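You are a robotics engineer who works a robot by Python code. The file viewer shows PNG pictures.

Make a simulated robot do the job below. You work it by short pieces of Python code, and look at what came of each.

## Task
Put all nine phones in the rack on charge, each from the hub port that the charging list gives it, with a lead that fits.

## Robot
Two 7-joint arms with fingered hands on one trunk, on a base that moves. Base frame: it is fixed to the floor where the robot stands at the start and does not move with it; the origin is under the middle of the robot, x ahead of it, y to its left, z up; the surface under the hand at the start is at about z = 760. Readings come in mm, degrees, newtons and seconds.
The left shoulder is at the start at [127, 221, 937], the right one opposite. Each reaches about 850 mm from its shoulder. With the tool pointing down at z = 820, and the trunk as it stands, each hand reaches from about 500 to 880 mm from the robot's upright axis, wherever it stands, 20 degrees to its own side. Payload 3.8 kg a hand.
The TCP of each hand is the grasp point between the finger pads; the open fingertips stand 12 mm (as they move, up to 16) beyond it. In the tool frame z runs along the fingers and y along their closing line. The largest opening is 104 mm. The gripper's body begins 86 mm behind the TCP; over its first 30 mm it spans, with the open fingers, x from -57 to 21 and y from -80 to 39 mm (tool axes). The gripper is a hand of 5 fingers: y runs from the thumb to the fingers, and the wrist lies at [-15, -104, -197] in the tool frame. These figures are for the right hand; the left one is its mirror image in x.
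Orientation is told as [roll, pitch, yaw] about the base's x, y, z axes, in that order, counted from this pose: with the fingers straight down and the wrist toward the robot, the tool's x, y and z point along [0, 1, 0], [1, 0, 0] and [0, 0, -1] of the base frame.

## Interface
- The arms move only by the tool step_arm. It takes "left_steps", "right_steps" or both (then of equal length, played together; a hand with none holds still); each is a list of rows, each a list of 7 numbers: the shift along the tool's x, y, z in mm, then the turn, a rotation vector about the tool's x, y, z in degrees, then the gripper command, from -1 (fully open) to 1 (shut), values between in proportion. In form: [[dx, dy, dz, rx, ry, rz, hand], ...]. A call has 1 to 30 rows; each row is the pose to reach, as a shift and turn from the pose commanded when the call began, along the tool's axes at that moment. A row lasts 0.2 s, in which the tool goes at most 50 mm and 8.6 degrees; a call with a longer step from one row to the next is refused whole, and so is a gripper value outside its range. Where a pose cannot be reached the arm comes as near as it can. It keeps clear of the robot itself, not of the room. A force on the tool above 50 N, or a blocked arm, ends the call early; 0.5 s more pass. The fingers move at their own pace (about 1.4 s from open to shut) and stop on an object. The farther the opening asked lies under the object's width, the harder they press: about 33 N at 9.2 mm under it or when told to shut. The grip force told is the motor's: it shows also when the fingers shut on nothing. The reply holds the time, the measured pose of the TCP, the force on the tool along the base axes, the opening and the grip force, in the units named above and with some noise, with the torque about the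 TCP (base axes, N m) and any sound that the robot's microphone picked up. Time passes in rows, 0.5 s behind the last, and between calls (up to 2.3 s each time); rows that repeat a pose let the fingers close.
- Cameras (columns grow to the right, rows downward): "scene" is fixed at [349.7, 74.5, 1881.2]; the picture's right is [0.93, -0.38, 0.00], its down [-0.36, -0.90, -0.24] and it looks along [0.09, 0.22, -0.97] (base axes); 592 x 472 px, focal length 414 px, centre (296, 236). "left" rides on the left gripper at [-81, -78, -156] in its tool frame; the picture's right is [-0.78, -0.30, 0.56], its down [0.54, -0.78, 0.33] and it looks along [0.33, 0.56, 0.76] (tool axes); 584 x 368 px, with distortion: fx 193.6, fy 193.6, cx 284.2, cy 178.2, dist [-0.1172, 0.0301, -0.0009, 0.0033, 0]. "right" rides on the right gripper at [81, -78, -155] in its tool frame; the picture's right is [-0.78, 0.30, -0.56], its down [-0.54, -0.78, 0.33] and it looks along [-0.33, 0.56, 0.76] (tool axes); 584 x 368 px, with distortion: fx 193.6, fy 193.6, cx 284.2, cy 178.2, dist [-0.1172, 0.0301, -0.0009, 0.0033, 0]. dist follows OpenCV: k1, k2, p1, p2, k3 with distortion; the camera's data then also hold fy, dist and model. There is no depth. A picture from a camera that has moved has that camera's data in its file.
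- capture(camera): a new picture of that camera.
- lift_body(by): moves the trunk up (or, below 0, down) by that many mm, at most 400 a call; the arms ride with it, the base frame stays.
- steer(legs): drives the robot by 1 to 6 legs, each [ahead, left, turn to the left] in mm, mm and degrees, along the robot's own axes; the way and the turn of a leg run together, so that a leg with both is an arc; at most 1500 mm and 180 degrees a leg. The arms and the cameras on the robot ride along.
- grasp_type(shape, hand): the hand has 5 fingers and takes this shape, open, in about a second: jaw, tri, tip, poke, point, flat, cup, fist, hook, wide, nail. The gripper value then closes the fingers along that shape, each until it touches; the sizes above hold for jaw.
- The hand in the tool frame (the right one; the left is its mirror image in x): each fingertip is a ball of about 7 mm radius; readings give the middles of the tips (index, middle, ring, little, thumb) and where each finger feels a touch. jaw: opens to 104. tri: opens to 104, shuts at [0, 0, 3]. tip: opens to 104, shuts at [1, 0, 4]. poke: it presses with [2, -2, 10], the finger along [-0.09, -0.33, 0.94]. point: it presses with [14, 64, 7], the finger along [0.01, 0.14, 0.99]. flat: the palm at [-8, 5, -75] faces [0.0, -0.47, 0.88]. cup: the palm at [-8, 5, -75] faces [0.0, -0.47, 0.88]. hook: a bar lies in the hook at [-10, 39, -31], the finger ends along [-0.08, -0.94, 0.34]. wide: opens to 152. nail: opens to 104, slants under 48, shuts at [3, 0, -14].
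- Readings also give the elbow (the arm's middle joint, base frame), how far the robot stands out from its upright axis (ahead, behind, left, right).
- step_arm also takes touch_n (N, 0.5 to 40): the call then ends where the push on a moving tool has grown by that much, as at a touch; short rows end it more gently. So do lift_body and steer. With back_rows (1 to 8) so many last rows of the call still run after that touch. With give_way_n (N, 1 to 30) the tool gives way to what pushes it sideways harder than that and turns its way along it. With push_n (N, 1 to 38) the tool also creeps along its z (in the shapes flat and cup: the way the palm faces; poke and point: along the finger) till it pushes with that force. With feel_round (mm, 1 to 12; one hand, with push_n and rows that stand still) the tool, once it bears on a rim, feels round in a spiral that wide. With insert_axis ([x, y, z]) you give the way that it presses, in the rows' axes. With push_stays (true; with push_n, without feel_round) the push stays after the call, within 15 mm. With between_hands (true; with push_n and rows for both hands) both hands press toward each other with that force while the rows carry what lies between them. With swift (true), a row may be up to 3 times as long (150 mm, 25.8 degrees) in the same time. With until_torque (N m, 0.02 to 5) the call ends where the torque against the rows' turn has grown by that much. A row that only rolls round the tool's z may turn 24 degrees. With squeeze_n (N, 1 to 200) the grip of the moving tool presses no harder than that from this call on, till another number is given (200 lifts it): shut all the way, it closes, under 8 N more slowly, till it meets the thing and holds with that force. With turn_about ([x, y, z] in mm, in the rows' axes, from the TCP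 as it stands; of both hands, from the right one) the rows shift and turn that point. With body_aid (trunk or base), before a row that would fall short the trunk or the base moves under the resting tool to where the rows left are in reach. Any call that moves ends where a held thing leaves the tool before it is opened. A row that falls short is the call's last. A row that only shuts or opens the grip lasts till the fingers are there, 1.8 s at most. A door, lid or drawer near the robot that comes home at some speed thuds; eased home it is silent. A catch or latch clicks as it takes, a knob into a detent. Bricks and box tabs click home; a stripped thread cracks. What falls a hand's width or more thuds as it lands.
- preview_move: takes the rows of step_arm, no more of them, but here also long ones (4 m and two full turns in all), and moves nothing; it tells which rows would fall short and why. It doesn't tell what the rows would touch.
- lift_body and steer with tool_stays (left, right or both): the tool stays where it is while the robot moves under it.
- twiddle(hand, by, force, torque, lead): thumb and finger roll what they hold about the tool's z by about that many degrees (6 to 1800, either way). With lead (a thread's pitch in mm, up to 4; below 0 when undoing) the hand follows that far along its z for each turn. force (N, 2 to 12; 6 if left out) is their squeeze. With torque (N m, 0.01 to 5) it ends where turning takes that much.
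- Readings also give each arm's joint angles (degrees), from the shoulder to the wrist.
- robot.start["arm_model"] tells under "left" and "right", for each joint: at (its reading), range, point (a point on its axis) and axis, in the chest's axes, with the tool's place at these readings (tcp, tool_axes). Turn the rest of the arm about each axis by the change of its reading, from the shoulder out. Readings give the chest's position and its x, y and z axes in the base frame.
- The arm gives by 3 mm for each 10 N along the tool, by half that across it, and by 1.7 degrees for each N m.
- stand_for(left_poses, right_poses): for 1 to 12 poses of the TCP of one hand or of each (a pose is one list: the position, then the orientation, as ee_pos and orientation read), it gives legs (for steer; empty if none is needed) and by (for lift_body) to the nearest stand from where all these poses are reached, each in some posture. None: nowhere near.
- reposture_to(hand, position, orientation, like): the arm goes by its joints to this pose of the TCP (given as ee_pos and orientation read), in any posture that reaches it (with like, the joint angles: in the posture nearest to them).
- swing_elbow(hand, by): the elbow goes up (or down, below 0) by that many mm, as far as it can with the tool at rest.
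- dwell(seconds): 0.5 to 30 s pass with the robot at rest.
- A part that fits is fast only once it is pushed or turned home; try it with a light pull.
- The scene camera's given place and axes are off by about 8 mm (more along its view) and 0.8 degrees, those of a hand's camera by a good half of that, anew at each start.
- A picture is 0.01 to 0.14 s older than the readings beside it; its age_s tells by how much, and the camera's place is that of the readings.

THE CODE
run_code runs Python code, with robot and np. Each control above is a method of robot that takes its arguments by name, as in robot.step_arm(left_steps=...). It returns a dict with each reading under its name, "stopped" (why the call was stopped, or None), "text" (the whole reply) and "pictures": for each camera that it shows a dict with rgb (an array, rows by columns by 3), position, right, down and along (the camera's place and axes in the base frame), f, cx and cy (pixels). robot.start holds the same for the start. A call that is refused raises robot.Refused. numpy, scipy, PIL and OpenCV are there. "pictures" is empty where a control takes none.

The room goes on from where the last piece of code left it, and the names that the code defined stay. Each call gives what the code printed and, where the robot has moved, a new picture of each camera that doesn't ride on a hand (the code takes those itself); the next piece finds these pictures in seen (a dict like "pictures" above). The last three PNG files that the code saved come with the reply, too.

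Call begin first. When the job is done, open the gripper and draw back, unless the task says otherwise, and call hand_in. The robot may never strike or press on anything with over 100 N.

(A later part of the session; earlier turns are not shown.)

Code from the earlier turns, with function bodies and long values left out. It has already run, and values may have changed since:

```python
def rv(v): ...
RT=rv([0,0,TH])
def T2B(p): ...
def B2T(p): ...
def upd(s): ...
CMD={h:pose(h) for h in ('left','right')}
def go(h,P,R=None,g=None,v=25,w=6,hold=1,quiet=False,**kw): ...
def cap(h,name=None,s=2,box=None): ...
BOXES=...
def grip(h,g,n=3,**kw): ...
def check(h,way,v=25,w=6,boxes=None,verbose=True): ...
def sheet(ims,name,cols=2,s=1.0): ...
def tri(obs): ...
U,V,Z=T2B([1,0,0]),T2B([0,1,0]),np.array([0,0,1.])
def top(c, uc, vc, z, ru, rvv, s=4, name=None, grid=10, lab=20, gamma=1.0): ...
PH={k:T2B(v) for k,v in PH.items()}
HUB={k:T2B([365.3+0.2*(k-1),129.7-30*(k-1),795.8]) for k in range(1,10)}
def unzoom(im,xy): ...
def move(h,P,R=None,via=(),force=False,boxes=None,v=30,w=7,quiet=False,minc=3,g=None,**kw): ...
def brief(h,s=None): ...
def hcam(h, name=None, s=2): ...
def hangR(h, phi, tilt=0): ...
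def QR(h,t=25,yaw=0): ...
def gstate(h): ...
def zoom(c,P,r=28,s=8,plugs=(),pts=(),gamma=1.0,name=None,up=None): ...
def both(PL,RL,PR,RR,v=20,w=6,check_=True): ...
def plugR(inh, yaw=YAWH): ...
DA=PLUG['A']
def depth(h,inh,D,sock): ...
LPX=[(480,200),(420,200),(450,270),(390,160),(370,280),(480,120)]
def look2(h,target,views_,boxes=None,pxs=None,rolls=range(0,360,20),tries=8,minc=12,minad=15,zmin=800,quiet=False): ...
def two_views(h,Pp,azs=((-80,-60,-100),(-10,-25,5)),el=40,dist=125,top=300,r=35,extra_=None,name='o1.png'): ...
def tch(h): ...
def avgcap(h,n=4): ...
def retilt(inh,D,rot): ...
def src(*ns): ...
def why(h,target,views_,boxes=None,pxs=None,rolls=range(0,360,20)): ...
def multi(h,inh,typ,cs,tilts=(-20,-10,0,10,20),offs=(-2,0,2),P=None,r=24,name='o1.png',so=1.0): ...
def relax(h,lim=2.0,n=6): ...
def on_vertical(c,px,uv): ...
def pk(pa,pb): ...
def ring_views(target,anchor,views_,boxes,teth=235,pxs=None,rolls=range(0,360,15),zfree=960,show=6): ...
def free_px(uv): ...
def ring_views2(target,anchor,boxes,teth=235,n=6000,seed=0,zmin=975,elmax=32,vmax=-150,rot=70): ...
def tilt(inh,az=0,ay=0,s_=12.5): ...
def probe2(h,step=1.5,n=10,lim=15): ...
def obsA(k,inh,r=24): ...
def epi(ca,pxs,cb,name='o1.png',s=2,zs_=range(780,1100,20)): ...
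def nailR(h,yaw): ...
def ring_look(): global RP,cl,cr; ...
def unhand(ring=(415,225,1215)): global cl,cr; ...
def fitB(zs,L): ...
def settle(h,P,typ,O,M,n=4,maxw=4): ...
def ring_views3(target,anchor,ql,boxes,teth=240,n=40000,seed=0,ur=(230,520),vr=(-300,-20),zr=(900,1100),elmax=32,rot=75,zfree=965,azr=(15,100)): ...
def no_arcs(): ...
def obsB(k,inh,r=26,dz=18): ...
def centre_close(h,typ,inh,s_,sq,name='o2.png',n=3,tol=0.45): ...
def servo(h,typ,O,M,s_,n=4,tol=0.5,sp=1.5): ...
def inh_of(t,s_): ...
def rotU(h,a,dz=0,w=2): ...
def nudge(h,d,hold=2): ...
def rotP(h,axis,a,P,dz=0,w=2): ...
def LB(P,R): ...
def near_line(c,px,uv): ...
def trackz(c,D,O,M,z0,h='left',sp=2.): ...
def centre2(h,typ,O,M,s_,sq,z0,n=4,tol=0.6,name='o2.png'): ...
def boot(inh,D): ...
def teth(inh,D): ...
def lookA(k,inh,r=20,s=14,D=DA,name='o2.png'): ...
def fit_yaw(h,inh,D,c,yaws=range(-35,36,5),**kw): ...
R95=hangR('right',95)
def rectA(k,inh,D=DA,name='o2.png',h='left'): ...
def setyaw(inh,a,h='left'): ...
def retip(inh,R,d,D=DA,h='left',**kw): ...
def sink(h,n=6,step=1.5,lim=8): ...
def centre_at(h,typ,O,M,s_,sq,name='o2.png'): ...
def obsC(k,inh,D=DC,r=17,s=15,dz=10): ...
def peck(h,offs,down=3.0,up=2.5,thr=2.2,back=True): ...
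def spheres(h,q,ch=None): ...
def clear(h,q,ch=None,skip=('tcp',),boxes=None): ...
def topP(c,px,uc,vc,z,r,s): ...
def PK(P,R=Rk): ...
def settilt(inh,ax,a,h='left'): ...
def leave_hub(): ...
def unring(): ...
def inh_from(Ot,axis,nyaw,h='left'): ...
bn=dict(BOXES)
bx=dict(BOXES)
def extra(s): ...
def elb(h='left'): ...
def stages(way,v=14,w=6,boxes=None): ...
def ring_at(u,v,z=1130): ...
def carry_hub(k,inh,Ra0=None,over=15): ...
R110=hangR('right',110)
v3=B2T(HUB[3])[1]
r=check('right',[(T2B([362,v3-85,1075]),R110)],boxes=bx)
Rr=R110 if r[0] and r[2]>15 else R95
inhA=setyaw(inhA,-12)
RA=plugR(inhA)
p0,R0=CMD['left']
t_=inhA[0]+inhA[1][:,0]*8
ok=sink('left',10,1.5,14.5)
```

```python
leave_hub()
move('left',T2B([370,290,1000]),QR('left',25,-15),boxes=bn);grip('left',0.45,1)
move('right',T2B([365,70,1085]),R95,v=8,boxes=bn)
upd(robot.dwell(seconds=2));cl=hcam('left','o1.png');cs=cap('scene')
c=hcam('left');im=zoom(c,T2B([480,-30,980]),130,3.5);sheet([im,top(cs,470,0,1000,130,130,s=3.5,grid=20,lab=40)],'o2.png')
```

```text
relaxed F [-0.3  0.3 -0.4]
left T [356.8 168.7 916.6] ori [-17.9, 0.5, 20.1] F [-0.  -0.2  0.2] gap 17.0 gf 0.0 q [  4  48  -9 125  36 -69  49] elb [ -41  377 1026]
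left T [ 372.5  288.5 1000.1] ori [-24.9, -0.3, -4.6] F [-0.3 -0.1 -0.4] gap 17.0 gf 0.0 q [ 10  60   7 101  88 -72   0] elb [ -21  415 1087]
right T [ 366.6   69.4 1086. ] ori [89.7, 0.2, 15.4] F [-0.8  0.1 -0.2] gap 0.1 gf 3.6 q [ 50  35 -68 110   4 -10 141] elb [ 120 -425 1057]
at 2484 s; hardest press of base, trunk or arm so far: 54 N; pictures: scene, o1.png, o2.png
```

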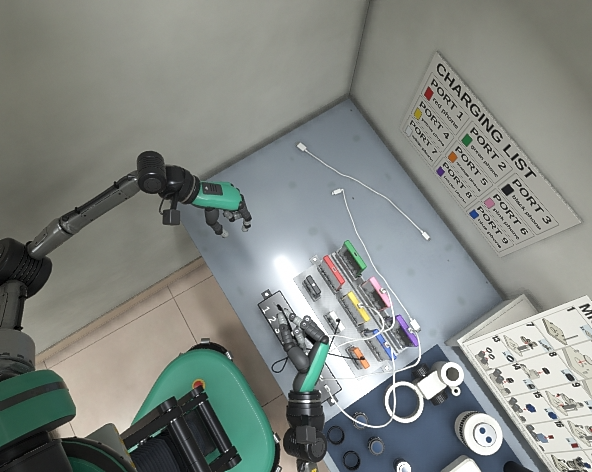

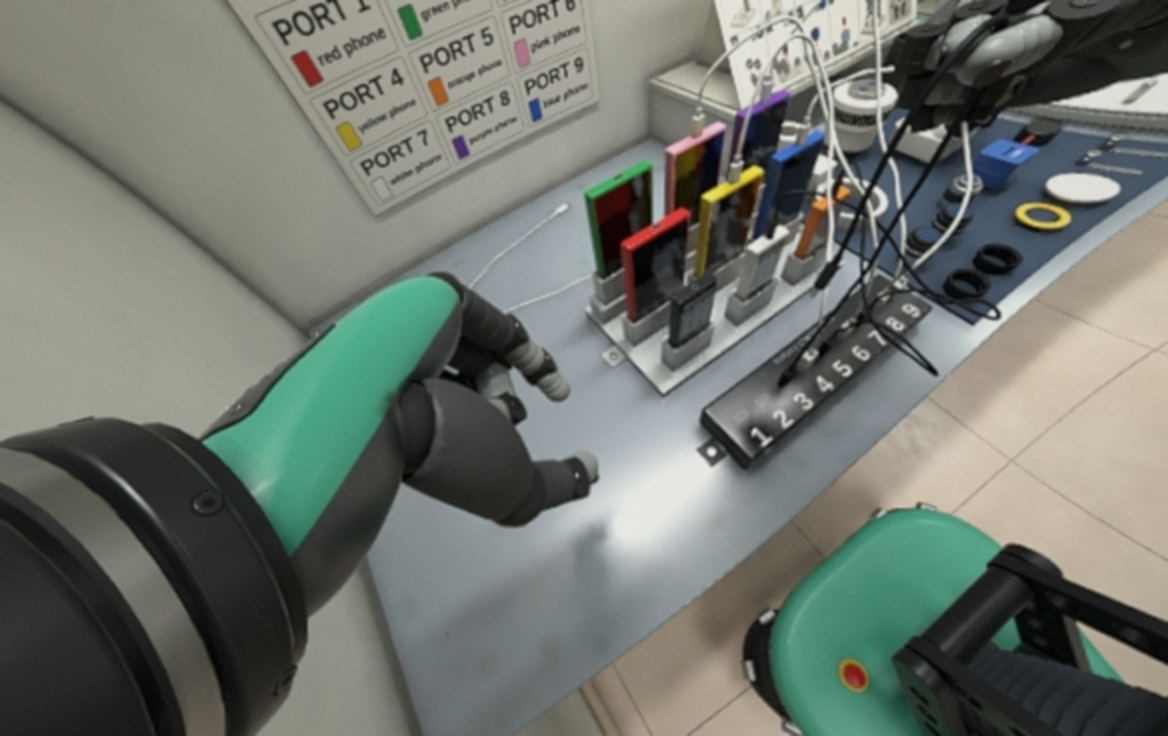

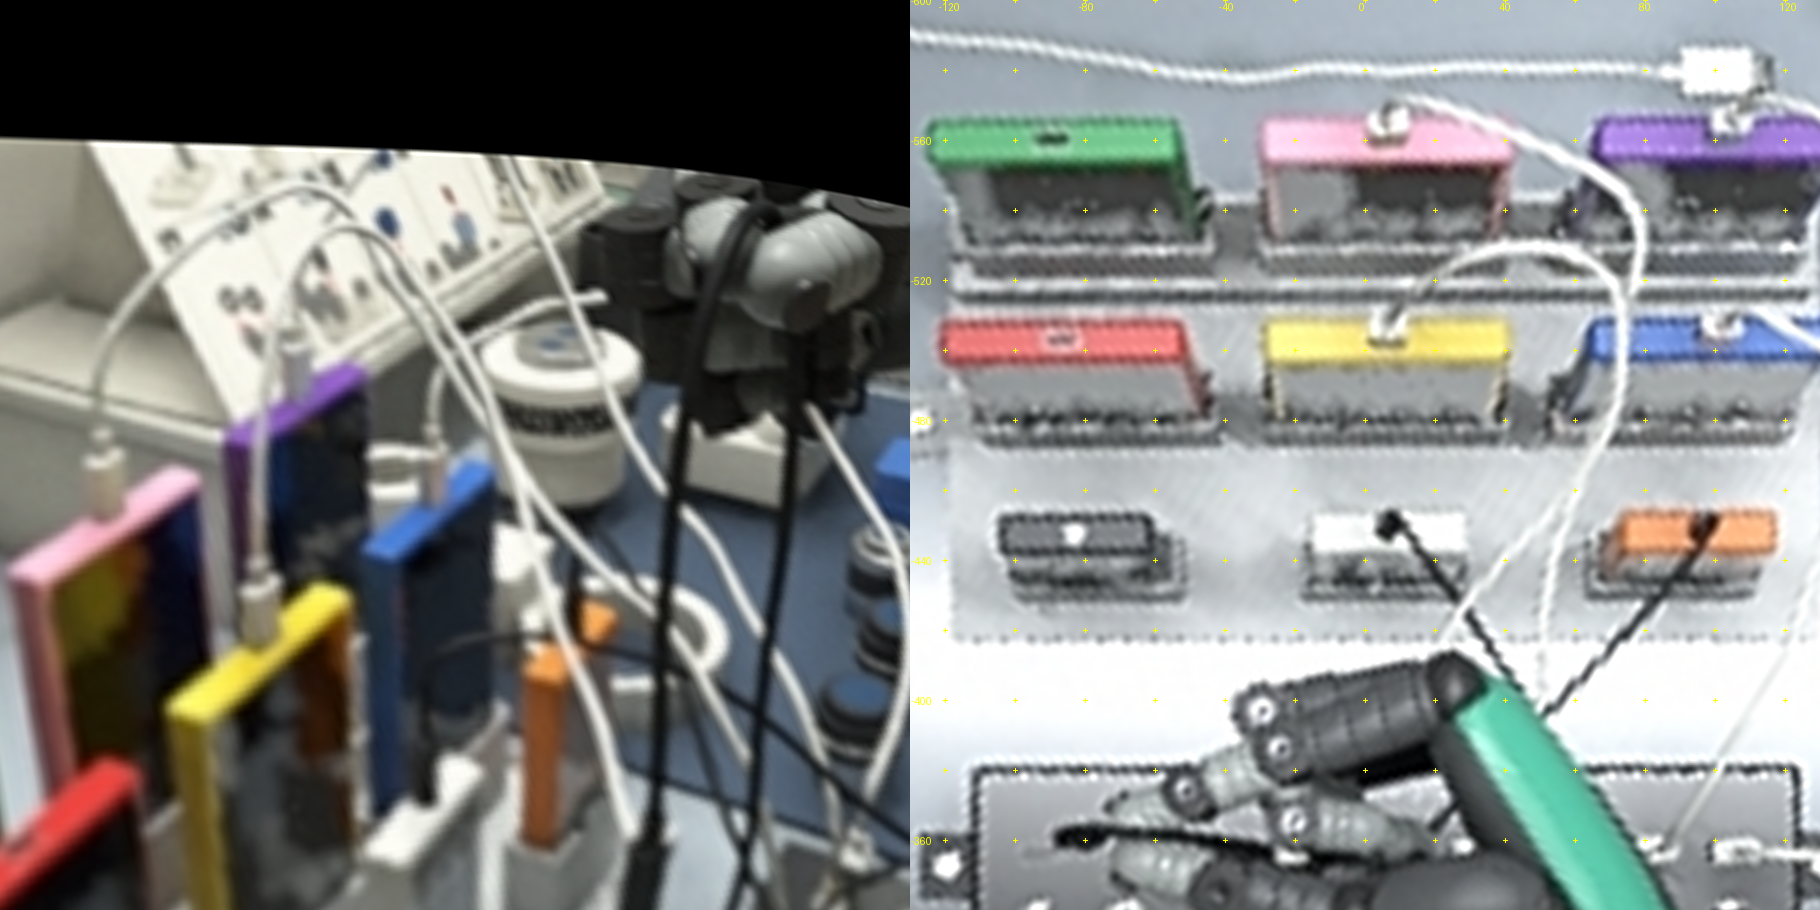

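```python
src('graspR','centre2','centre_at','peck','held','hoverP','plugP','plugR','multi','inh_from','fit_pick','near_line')
brief('left');brief('right')
c=hcam('left','o1.png');c=hcam('right','o2.png')
```

```text
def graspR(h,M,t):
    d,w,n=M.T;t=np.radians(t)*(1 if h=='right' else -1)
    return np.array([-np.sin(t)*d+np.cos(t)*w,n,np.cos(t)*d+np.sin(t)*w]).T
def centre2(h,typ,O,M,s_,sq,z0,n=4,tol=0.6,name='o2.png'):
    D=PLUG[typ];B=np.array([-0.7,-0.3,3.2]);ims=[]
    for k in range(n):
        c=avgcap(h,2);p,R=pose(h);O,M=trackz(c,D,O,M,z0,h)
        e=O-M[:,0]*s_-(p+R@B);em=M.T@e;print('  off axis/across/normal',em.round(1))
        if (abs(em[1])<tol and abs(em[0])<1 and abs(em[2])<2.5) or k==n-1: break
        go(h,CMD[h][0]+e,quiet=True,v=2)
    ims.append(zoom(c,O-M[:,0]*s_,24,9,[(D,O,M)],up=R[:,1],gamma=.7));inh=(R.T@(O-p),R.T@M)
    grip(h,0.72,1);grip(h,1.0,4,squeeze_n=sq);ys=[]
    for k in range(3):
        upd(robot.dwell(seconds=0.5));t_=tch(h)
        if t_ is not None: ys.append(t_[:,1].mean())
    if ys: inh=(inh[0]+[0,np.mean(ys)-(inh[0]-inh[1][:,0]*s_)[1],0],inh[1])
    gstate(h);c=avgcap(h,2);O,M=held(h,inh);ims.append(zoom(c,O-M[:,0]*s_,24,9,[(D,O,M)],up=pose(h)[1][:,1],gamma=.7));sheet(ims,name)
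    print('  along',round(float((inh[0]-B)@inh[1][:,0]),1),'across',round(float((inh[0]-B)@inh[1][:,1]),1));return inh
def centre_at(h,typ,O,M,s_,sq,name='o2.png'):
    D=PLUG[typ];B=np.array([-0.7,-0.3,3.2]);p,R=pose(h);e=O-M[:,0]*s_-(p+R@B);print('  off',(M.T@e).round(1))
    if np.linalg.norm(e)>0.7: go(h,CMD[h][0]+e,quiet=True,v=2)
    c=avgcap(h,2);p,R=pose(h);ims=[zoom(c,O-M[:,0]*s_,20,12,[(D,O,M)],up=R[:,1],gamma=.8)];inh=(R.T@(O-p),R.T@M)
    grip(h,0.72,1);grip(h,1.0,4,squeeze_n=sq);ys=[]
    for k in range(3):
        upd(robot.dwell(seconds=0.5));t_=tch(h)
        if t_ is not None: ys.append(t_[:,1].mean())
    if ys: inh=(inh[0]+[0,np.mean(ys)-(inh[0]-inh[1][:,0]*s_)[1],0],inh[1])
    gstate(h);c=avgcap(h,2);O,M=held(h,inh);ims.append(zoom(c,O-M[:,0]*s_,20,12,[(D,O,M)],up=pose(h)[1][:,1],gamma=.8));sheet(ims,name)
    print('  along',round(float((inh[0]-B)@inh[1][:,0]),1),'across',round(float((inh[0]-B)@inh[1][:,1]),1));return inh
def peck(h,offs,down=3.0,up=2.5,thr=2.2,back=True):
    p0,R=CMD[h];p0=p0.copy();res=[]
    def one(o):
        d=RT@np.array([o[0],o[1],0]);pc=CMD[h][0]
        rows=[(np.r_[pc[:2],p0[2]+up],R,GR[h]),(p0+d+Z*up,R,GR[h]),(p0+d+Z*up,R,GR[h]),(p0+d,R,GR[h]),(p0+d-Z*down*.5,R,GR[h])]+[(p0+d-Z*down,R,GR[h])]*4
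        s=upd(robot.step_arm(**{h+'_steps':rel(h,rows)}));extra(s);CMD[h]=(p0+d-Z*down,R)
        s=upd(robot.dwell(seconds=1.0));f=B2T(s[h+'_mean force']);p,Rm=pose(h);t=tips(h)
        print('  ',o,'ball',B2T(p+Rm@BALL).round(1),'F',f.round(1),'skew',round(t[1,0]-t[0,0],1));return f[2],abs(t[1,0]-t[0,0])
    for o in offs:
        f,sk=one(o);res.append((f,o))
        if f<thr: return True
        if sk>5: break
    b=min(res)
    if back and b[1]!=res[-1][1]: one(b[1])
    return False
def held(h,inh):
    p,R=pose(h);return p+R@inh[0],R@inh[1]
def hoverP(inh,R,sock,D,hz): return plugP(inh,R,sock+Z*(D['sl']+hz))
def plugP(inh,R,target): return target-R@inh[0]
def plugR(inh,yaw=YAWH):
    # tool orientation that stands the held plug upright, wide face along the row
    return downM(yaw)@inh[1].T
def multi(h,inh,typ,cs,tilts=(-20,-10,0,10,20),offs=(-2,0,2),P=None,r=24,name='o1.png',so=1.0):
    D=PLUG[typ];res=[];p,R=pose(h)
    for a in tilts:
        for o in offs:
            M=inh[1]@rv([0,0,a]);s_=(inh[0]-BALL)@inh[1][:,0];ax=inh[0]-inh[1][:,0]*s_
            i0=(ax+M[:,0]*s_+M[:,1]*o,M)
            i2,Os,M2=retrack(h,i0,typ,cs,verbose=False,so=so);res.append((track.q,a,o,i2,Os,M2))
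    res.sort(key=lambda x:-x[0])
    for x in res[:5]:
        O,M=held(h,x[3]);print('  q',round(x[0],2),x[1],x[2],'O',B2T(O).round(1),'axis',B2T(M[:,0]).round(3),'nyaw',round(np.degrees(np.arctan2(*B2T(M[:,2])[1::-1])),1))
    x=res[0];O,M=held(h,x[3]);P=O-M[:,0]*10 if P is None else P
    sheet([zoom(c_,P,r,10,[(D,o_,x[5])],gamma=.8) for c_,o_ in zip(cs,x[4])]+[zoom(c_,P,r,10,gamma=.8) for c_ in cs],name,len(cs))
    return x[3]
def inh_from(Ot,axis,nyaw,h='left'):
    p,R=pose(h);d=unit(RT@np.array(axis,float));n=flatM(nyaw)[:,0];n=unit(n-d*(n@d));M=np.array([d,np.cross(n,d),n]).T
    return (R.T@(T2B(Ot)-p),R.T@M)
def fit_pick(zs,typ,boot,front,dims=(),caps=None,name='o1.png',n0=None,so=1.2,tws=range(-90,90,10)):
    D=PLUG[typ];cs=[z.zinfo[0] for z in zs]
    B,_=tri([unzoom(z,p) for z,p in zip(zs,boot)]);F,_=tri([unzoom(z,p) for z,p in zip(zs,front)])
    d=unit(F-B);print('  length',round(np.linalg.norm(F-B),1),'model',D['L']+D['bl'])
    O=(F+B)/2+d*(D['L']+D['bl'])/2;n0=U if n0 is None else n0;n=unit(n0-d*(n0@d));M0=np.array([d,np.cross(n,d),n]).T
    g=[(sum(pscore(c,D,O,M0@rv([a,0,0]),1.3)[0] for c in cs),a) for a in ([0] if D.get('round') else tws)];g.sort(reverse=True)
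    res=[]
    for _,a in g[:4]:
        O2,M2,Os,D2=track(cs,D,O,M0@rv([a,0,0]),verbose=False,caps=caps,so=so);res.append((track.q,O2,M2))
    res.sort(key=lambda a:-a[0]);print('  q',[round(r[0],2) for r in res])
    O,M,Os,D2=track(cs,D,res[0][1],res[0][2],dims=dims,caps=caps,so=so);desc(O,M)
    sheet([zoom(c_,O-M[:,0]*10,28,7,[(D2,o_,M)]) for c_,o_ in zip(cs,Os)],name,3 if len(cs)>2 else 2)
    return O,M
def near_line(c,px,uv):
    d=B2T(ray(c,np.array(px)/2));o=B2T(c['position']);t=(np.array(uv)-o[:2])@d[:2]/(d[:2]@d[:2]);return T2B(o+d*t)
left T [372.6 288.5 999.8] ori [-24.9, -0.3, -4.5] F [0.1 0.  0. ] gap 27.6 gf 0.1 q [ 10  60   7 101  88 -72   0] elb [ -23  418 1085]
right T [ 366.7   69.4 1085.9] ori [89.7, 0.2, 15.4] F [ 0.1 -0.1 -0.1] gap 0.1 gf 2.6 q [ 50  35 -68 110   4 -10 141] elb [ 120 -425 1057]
at 2484 s; hardest press of base, trunk or arm so far: 54 N; pictures: o1.png, o2.png
```

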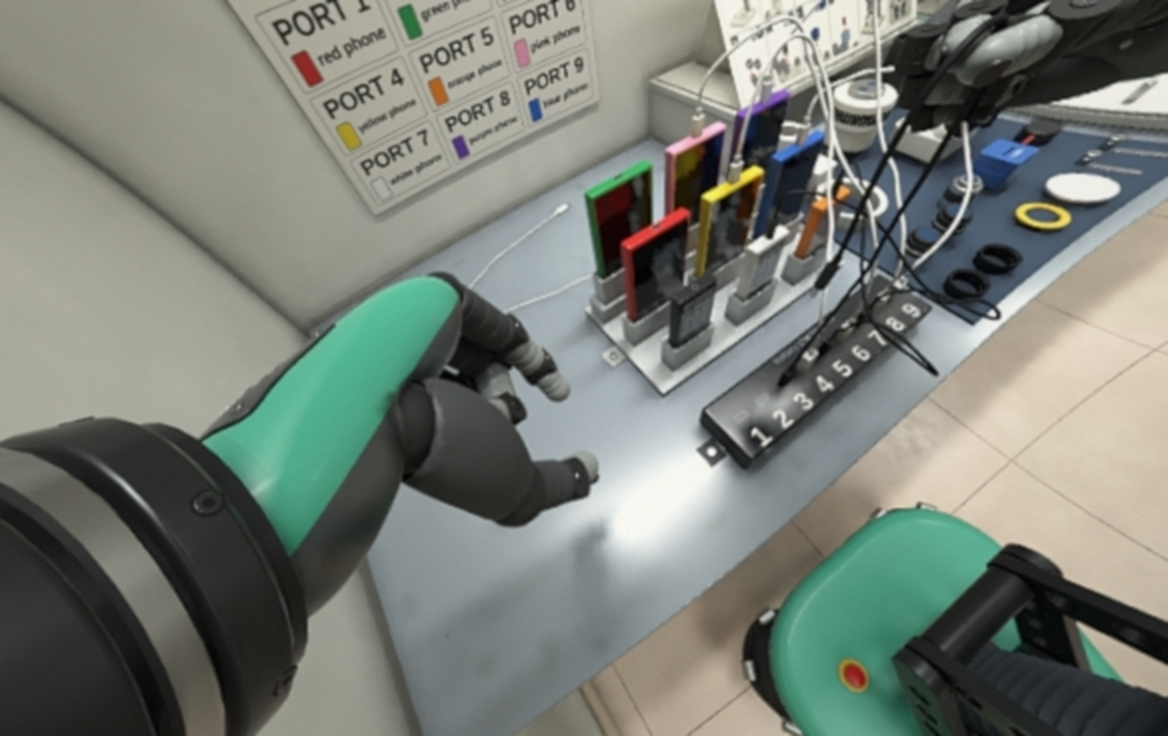

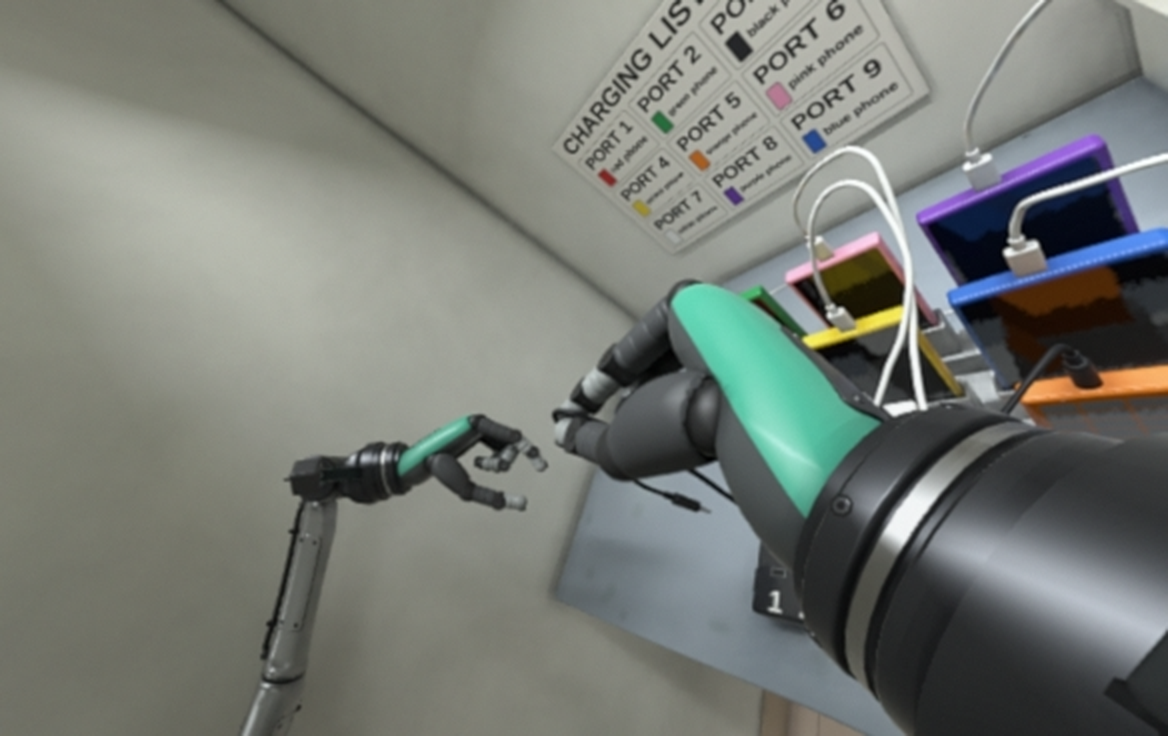

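```python
for k,b in bx.items(): print(k,np.round(b[0]),np.round(b[1]))
for phi in (70,80,95):
  for th in (0,20,30,40):
    R=hangR('right',phi)@rv([0,-th,0])
    print(phi,th,B2T(R[:,2]).round(2),end=' ')
    check('right',[(T2B([400,75,1090]),R),(T2B([459,82,1055]),R)],boxes=bx)
```

```text
table [  265 -1500   700] [890 540 760]
hub [ 326 -135  760] [400 155 797]
poster [ 700 -700  760] [ 890 -190 1150]
showcase [-1200 -1500     0] [-560    0 2000]
row1 [ 455 -120  760] [480 140 888]
row2 [ 512 -132  760] [532 152 925]
row3 [ 567 -132  760] [588 152 954]
rackbase [ 432 -145  760] [605 165 800]
micro1 [ 280 -600  760] [ 530 -175  803]
micro2 [ 530 -700  760] [ 760 -180  900]
pinkplug [572   3 950] [582  18 985]
whiteplug [462   4 885] [472  16 915]
yellowplug [517   3 922] [527  18 955]
arc8 [ 430 -165  930] [ 580 -100 1045]
arc9 [ 400 -225  850] [ 530 -112  975]
loop5 [275 -25 825] [400  25 875]
loop7 [ 280 -125  840] [470  20 945]
arc6 [360 -90 830] [ 570    0 1070]
arc4 [360 -70 830] [ 520   45 1060]
70 0 [0.34 0.94 0.  ]   check 8 rows ikerr 0.0 margin 29 (-45, 'h1-arc4') arm 182 q [ 33.  12. -51.  97. -25. -25. 143.] | every row is in reach
70 20 [ 0.32  0.88 -0.34]   check 9 rows ikerr 0.0 margin 27 (-43, 'h1-arc6') arm 182 q [ 58.  22. -70. 101.   1. -47. 137.] | every row is in reach
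70 30 [ 0.3   0.81 -0.5 ]   check 10 rows ikerr 0.0 margin 27 (-37, 'h1-arc6') arm 182 q [ 69.  21. -77. 101.  13. -55. 132.] | every row is in reach
70 40 [ 0.26  0.72 -0.64]   check 11 rows ikerr 0.0 margin 27 (-36, 'h1-arc6') arm 182 q [ 78.  19. -82.  98.  25. -61. 127.] | every row is in reach
80 0 [0.17 0.98 0.  ]   check 6 rows ikerr 0.0 margin 32 (-45, 'h1-arc6') arm 182 q [ 41.  19. -56.  93. -10. -15. 140.] | every row is in reach
80 20 [ 0.16  0.93 -0.34]   check 8 rows ikerr 0.0 margin 30 (-43, 'h1-arc6') arm 182 q [ 66.  26. -77.  98.  12. -33. 134.] | every row is in reach
80 30 [ 0.15  0.85 -0.5 ]   check 9 rows ikerr 0.0 margin 29 (-36, 'h1-arc6') arm 182 q [ 77.  26. -84.  98.  24. -40. 129.] | every row is in reach
80 40 [ 0.13  0.75 -0.64]   check 11 rows ikerr 0.0 margin 29 (-36, 'h1-arc6') arm 183 q [ 86.  23. -90.  97.  35. -47. 122.] | every row is in reach
95 0 [-0.09  1.    0.  ]   check 5 rows ikerr 0.0 margin 30 (-45, 'h1-arc6') arm 184 q [ 58.  25. -73.  84.   6.   4. 142.] | every row is in reach
95 20 [-0.08  0.94 -0.34]   check 7 rows ikerr 0.0 margin 31 (-43, 'h1-arc6') arm 184 q [ 85.  28. -97.  89.  26.  -8. 135.] | every row is in reach
95 30 [-0.08  0.86 -0.5 ]   check 8 rows ikerr 0.0 margin 31 (-35, 'h1-arc6') arm 184 q [  97.   25. -108.   90.   41.  -12.  127.] | every row is in reach
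95 40 [-0.07  0.76 -0.64]   check 10 rows ikerr 0.0 margin 31 (-35, 'h1-arc6') arm 184 q [ 106.   21. -114.   90.   57.  -17.  115.] | every row is in reach
at 2484 s; hardest press of base, trunk or arm so far: 54 N; pictures: scene
```

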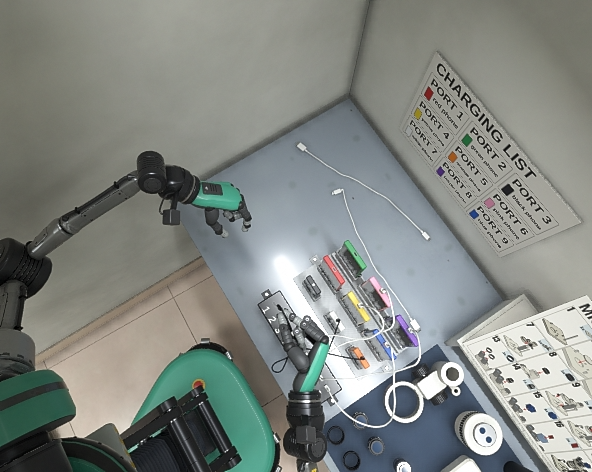

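```python
cL=avgcap('left',3);cR=avgcap('right',3);cS=cap('scene')
Pm=T2B([450,-10,950])
zs=[zoom(c_,Pm,170,2.2) for c_ in (cL,cR,cS)];sheet(zs,'o1.png',3)
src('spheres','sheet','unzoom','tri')
```

```text
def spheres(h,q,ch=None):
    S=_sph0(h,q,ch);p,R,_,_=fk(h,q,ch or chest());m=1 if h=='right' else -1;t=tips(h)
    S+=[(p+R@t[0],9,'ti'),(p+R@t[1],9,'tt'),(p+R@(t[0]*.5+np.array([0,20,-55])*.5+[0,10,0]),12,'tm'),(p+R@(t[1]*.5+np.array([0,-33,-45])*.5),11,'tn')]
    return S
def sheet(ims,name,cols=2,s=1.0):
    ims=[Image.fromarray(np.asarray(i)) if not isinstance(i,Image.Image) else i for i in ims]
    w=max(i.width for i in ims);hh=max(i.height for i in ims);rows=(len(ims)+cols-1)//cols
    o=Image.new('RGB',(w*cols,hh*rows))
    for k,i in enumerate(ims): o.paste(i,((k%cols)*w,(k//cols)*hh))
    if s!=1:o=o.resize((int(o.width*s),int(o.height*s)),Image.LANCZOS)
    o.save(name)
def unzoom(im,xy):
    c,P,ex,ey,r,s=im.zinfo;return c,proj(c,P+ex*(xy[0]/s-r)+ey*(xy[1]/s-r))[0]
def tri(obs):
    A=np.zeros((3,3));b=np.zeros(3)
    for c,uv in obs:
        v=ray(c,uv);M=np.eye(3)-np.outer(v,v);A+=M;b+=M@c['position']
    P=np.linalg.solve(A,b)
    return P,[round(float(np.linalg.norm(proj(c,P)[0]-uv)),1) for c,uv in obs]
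at 2484 s; hardest press of base, trunk or arm so far: 54 N; pictures: none, as the robot has not moved
```

View /tmp/o1.png

```text
The path /tmp/o1.png does not exist. Please provide a valid path.
```

```python
import os;print(os.getcwd())
sheet(zs[:2],'o2.png',2);zs[2].save('o3.png');print([z.size for z in zs])
```

```text
/workdir/runs/start0
[(748, 748), (748, 748), (748, 748)]
at 2484 s; hardest press of base, trunk or arm so far: 54 N; pictures: o2.png, o3.png
```

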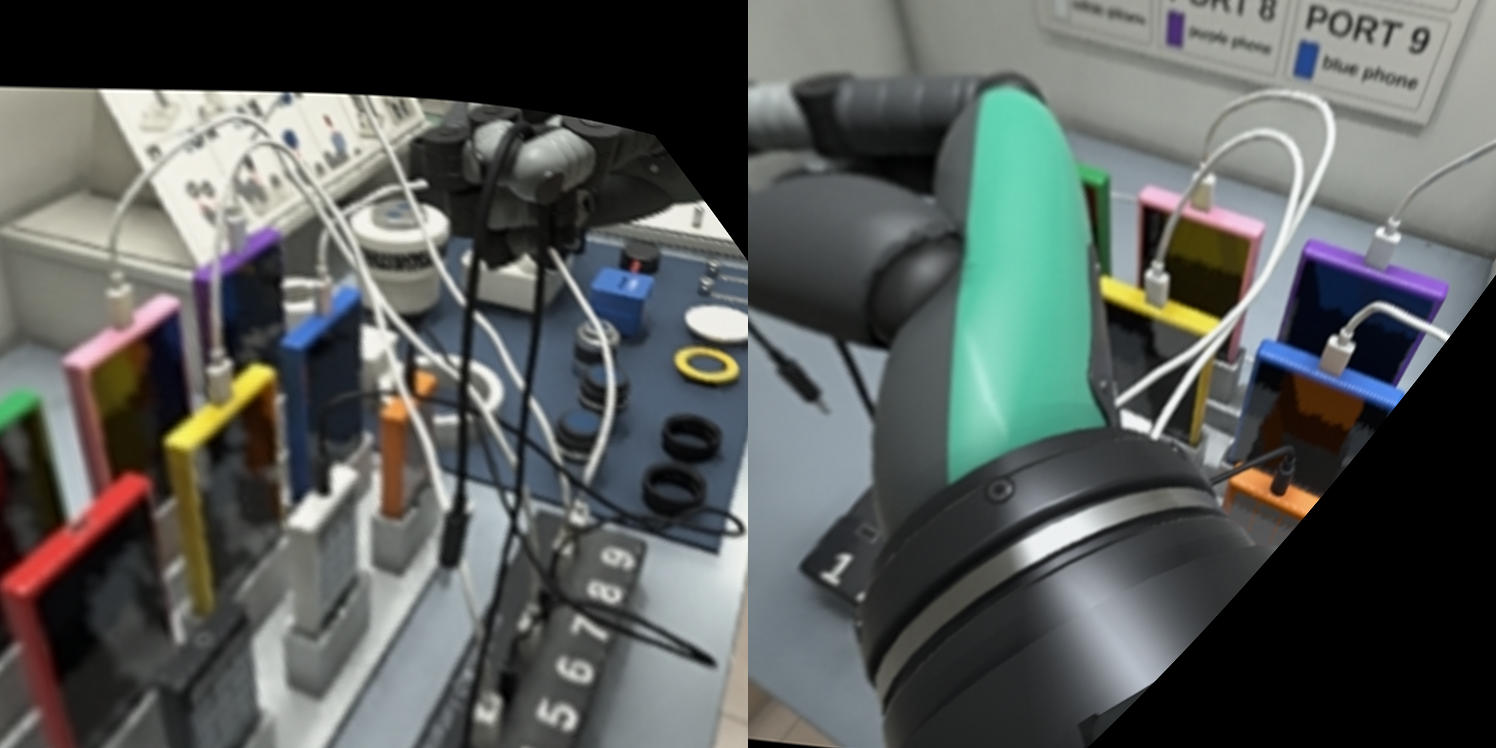

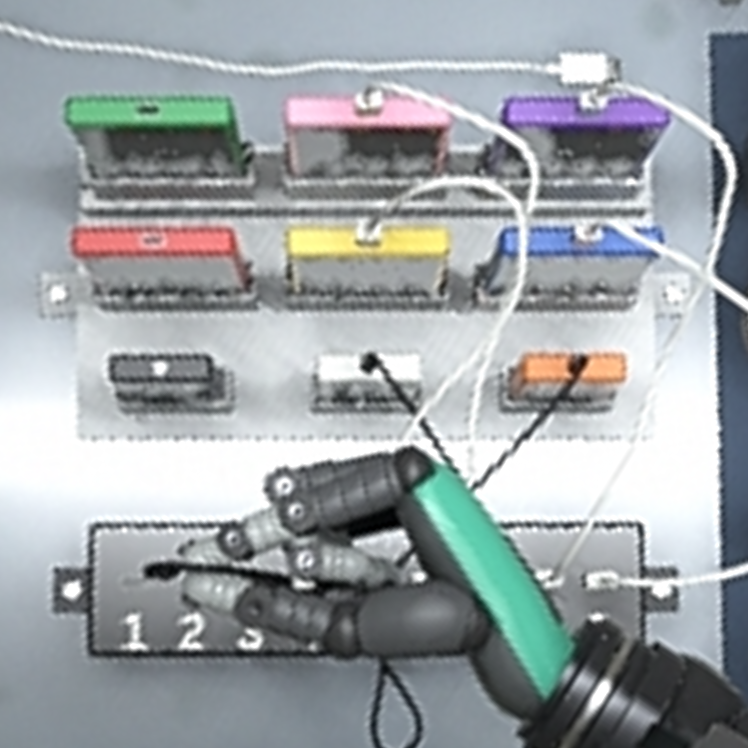

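```python
def dens(L,n=20):
    L=np.array(L,float);return np.vstack([a+(b-a)*np.linspace(0,1,n,endpoint=False)[:,None] for a,b in zip(L[:-1],L[1:])]+[L[-1:]])
def curve(zA,LA,zB,LB_,win=.25):
    out=[];DBp=dens(LB_);n=len(LA)
    for i,a in enumerate(LA):
        best=None
        for j,b in enumerate(DBp):
            if abs(j/len(DBp)-i/n)>win: continue
            P,e=tri([unzoom(zA,a),unzoom(zB,b)])
            if best is None or sum(e)<best[0]: best=(sum(e),P)
        out.append(best[1]);print(B2T(best[1]).round(0),round(best[0],1),end=' | ')
    print();return np.array(out)
A4=curve(zs[2],[(372,228),(400,200),(440,183),(480,181),(510,195),(525,225),(523,270),(510,315),(480,355),(440,405),(408,440)],zs[0],[(218,360),(216,280),(220,200),(235,160),(262,143),(290,155),(315,190),(350,250),(380,320),(410,400),(440,480),(465,570)])
A6=curve(zs[2],[(372,90),(410,93),(460,110),(505,135),(530,165),(535,200),(522,260),(505,310),(485,360),(473,420),(472,480)],zs[0],[(115,275),(118,220),(150,165),(200,130),(245,118),(280,145),(320,205),(360,270),(400,330),(450,380),(495,430),(520,480)])
print(inspect_src if 'inspect_src' in globals() else '');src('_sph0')
```

```text
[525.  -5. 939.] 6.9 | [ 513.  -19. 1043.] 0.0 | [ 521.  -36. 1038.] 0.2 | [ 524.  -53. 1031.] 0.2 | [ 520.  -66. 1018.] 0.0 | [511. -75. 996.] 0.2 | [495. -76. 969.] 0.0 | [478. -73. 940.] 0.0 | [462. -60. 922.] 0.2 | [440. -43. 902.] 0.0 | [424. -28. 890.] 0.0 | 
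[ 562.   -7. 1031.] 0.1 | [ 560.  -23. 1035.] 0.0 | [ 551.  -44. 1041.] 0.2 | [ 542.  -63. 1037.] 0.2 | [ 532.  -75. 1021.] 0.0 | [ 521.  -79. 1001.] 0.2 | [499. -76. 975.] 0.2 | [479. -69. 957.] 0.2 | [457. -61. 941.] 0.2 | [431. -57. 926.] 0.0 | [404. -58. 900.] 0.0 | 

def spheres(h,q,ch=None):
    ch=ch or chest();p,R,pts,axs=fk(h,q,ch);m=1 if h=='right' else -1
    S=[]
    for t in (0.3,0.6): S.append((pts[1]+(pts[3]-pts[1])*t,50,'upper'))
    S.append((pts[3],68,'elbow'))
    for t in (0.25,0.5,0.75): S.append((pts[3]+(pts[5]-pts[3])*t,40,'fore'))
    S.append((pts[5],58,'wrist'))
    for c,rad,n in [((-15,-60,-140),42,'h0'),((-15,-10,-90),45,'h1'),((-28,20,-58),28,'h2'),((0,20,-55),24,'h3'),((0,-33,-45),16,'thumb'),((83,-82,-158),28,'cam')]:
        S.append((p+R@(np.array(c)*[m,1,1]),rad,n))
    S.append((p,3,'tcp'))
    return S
at 2484 s; hardest press of base, trunk or arm so far: 54 N; pictures: none, as the robot has not moved
```

```python
def ptboxes(A,name,r=6,n=3):
    A=dens(A,n);return {f'{name}{i}':(p-r,p+r) for i,p in enumerate(A)}
a4=np.vstack([[522,10,960],[521,8,1005],B2T(A4[1:])+[0,14,0],[366,40,835]]);a6=np.vstack([[577,10,990],B2T(A6)+[0,14,0],[366,-20,835]])
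bf=dict(BOXES);bf.update({k:bx[k] for k in ('arc8','arc9','loop5')});bf.update(ptboxes(a4,'a4_'));bf.update(ptboxes(a6,'a6_'))
bf['loop7']=([280,-125,840],[400,0,900]);bf.update(ptboxes([[467,10,915],[455,-5,935],[415,-40,900],[370,-70,865]],'a7_'))
for phi in (70,80,95):
  for th in (0,15,30):
    R=hangR('right',phi)@rv([0,-th,0])
    print(phi,th,end=' ')
    check('right',[(T2B([400,75,1090]),R),(T2B([459,82,1045]),R),(T2B([459,82,1020]),R)],boxes=bf)
```

```text
70 0   check 9 rows ikerr 0.0 margin 27 (26, 'h1-a7_3') arm 175 q [ 28.  10. -49.  92. -31. -20. 145.] | every row is in reach
70 15   check 9 rows ikerr 0.0 margin 28 (25, 'h2-a4_6') arm 175 q [ 48.  20. -67.  98. -11. -39. 141.] | every row is in reach
70 30   check 11 rows ikerr 0.0 margin 27 (25, 'h2-a4_6') arm 175 q [ 65.  21. -78.  99.   9. -52. 134.] | every row is in reach
80 0   check 7 rows ikerr 0.0 margin 32 (17, 'h2-a4_5') arm 175 q [ 36.  16. -54.  89. -15. -10. 140.] | every row is in reach
80 15   check 8 rows ikerr 0.0 margin 30 (14, 'h2-a4_6') arm 176 q [ 55.  25. -72.  95.   0. -26. 138.] | every row is in reach
80 30   check 10 rows ikerr 0.0 margin 29 (14, 'h2-a4_6') arm 176 q [ 73.  25. -85.  96.  18. -38. 130.] | every row is in reach
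95 0   check 6 rows ikerr 0.0 margin 30 (-17, 'wrist-arc9') arm 177 q [ 54.  23. -71.  79.   4.   8. 139.] | every row is in reach
95 15   check 7 rows ikerr 0.0 margin 31 (0, 'h0-arc8') arm 177 q [ 72.  27. -89.  85.  16.  -3. 136.] | every row is in reach
95 30   check 9 rows ikerr 0.0 margin 31 (1, 'h2-a4_5') arm 177 q [  90.   25. -105.   88.   35.  -12.  127.] | every row is in reach
at 2484 s; hardest press of base, trunk or arm so far: 54 N; pictures: scene
```

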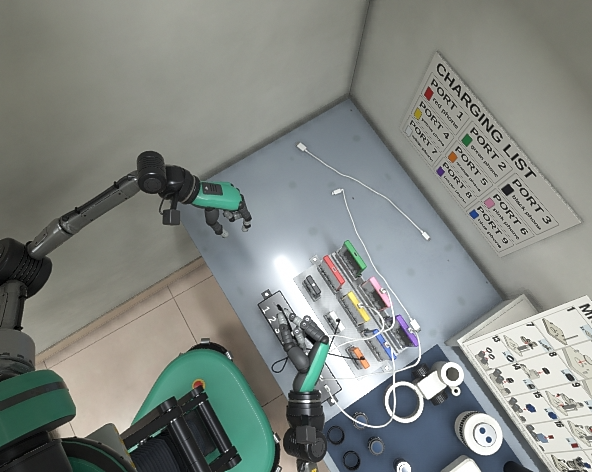

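```python
R75=hangR('right',75)
move('right',T2B([457,82,1064]),R75,via=[(T2B([410,75,1080]),hangR('right',85))],boxes=bf,v=8,w=3)
upd(robot.dwell(seconds=2))
c=hcam('left','o1.png');c2=hcam('right','o2.png')
```

```text
right T [ 459.1   81.6 1064.1] ori [89.6, 0.0, -4.5] F [-1.   0.4  0.8] gap 0.1 gf 2.9 q [ 38  16 -53  96 -14 -22 139] elb [ 105 -336  995]
at 2489 s; hardest press of base, trunk or arm so far: 54 N; pictures: scene, o1.png, o2.png
```

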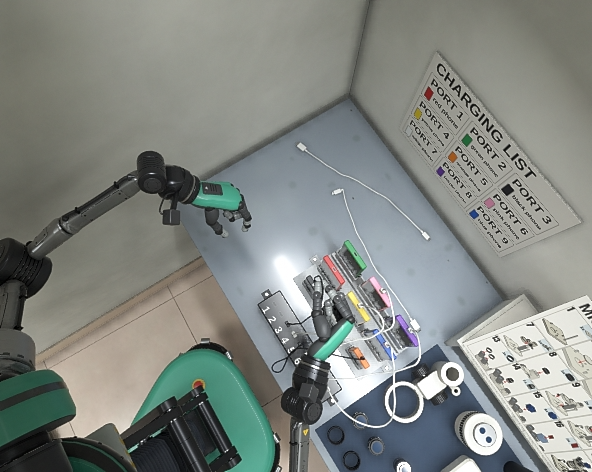

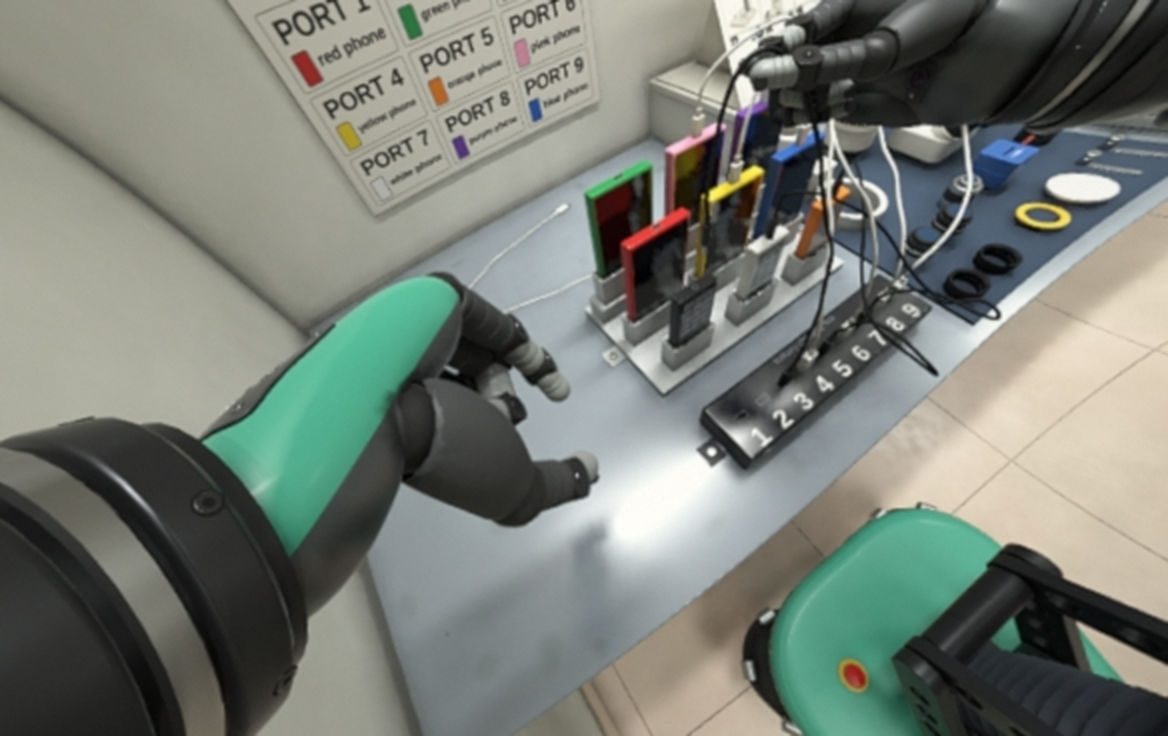

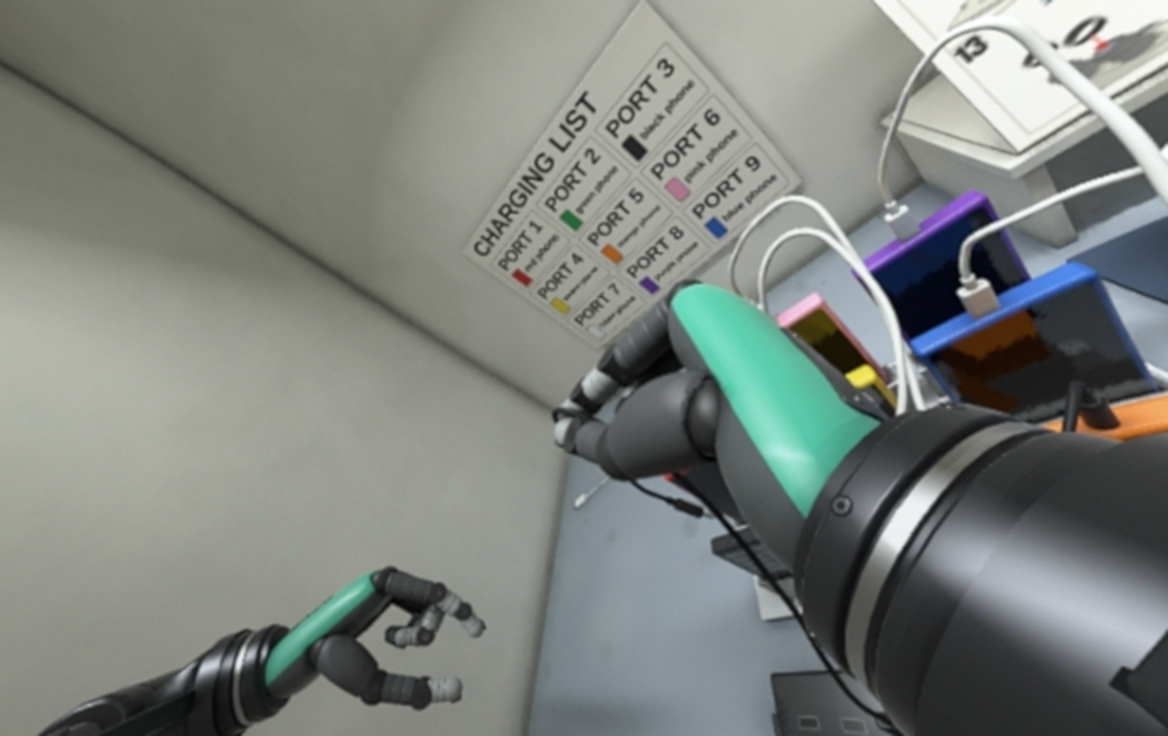

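```python
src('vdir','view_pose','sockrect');print(LPX)
ex_={k:b for k,b in bf.items() if k not in BOXES};ex_['teth']=([355,30,830],[450,80,1040])
zs=two_views('left',T2B([468,110,910]),azs=((-90,-100,-75),(-30,-40,-20)),el=25,dist=125,top=130,r=40,extra_=ex_,name='v1.png')
```

```text
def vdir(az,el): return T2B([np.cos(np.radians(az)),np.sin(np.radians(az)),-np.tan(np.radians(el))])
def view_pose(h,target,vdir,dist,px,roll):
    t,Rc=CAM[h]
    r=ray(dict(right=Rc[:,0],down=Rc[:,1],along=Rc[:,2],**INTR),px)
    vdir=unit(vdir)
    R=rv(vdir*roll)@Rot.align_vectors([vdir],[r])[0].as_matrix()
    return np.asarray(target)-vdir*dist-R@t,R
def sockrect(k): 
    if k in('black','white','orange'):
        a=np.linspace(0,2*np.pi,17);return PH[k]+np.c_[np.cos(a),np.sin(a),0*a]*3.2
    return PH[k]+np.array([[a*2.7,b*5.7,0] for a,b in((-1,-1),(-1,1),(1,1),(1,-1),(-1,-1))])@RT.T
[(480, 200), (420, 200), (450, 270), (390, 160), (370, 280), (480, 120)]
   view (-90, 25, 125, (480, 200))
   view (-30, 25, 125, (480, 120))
at 2496 s; hardest press of base, trunk or arm so far: 54 N; pictures: scene, v1.png
```

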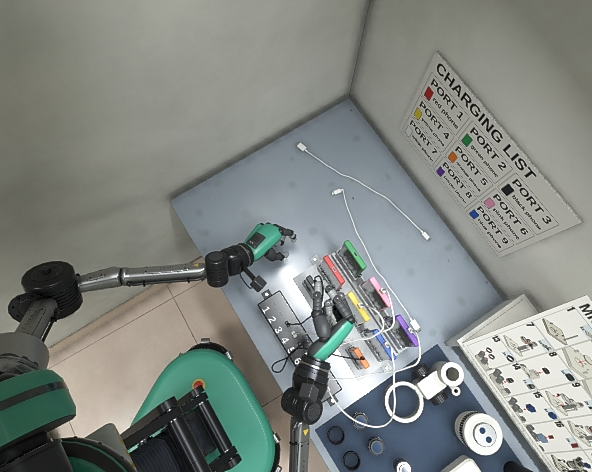

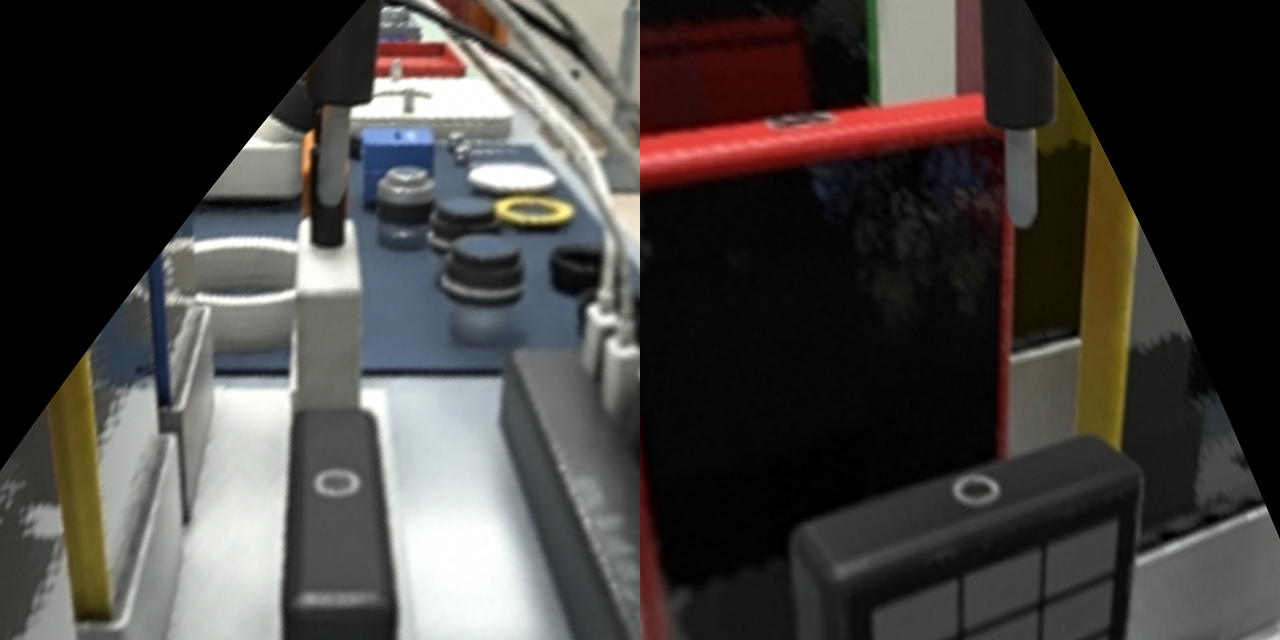

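```python
def t2(zs,a,b,n=''):
    w=zs[0].width;P,e=tri([unzoom(zs[0],a),unzoom(zs[1],(b[0]-w,b[1]))]);print('  ',n,B2T(P).round(1),e);return P
Pt=t2(zs,(332,207),(1023,228),'tip');Pf=t2(zs,(338,102),(1019,124),'front');Ps=t2(zs,(337,482),(976,489),'sock');print(B2T(PH['black']))
print(B2T(Ps-Pt).round(1))
```

```text
tip [466.4 102.  921.8] [1.6, 1.6]
   front [465.7 103.4 935.2] [3.4, 3.0]
   sock [465.7 108.8 885.6] [0.1, 0.1]
[466.44 109.9  885.3 ]
[ -0.7   6.8 -36.2]
at 2496 s; hardest press of base, trunk or arm so far: 54 N; pictures: none, as the robot has not moved
```

```python
PL2=CMD['left']
go('right',CMD['right'][0]+T2B([-0.7,6.8,-28]),v=4);upd(robot.dwell(seconds=2))
Pv=PH['black']+Z*14
cb=hcam('left')
bxx=dict(bf);bxx['teth']=ex_['teth'];t_=B2T(PH['black']);bxx['cord']=(t_-[18,18,0],t_+[18,18,150])
ca=look2('left',Pv,[(-95,25,125),(-100,25,125)],boxes=bxx,quiet=True,minc=10);PL1=CMD['left']
zs=[zoom(ca,Pv,28,10),zoom(cb,Pv,28,10)];sheet(zs,'v1.png')
```

```text
right T [ 458.6   88.7 1036.1] ori [89.6, 0.0, -4.5] F [-0.1 -0.4 -0.1] gap 0.1 gf 2.5 q [ 34  13 -52  93 -20 -18 140] elb [  91 -323  987]
   view (-95, 25, 125, (480, 120))
at 2503 s; hardest press of base, trunk or arm so far: 54 N; pictures: scene, v1.png
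```

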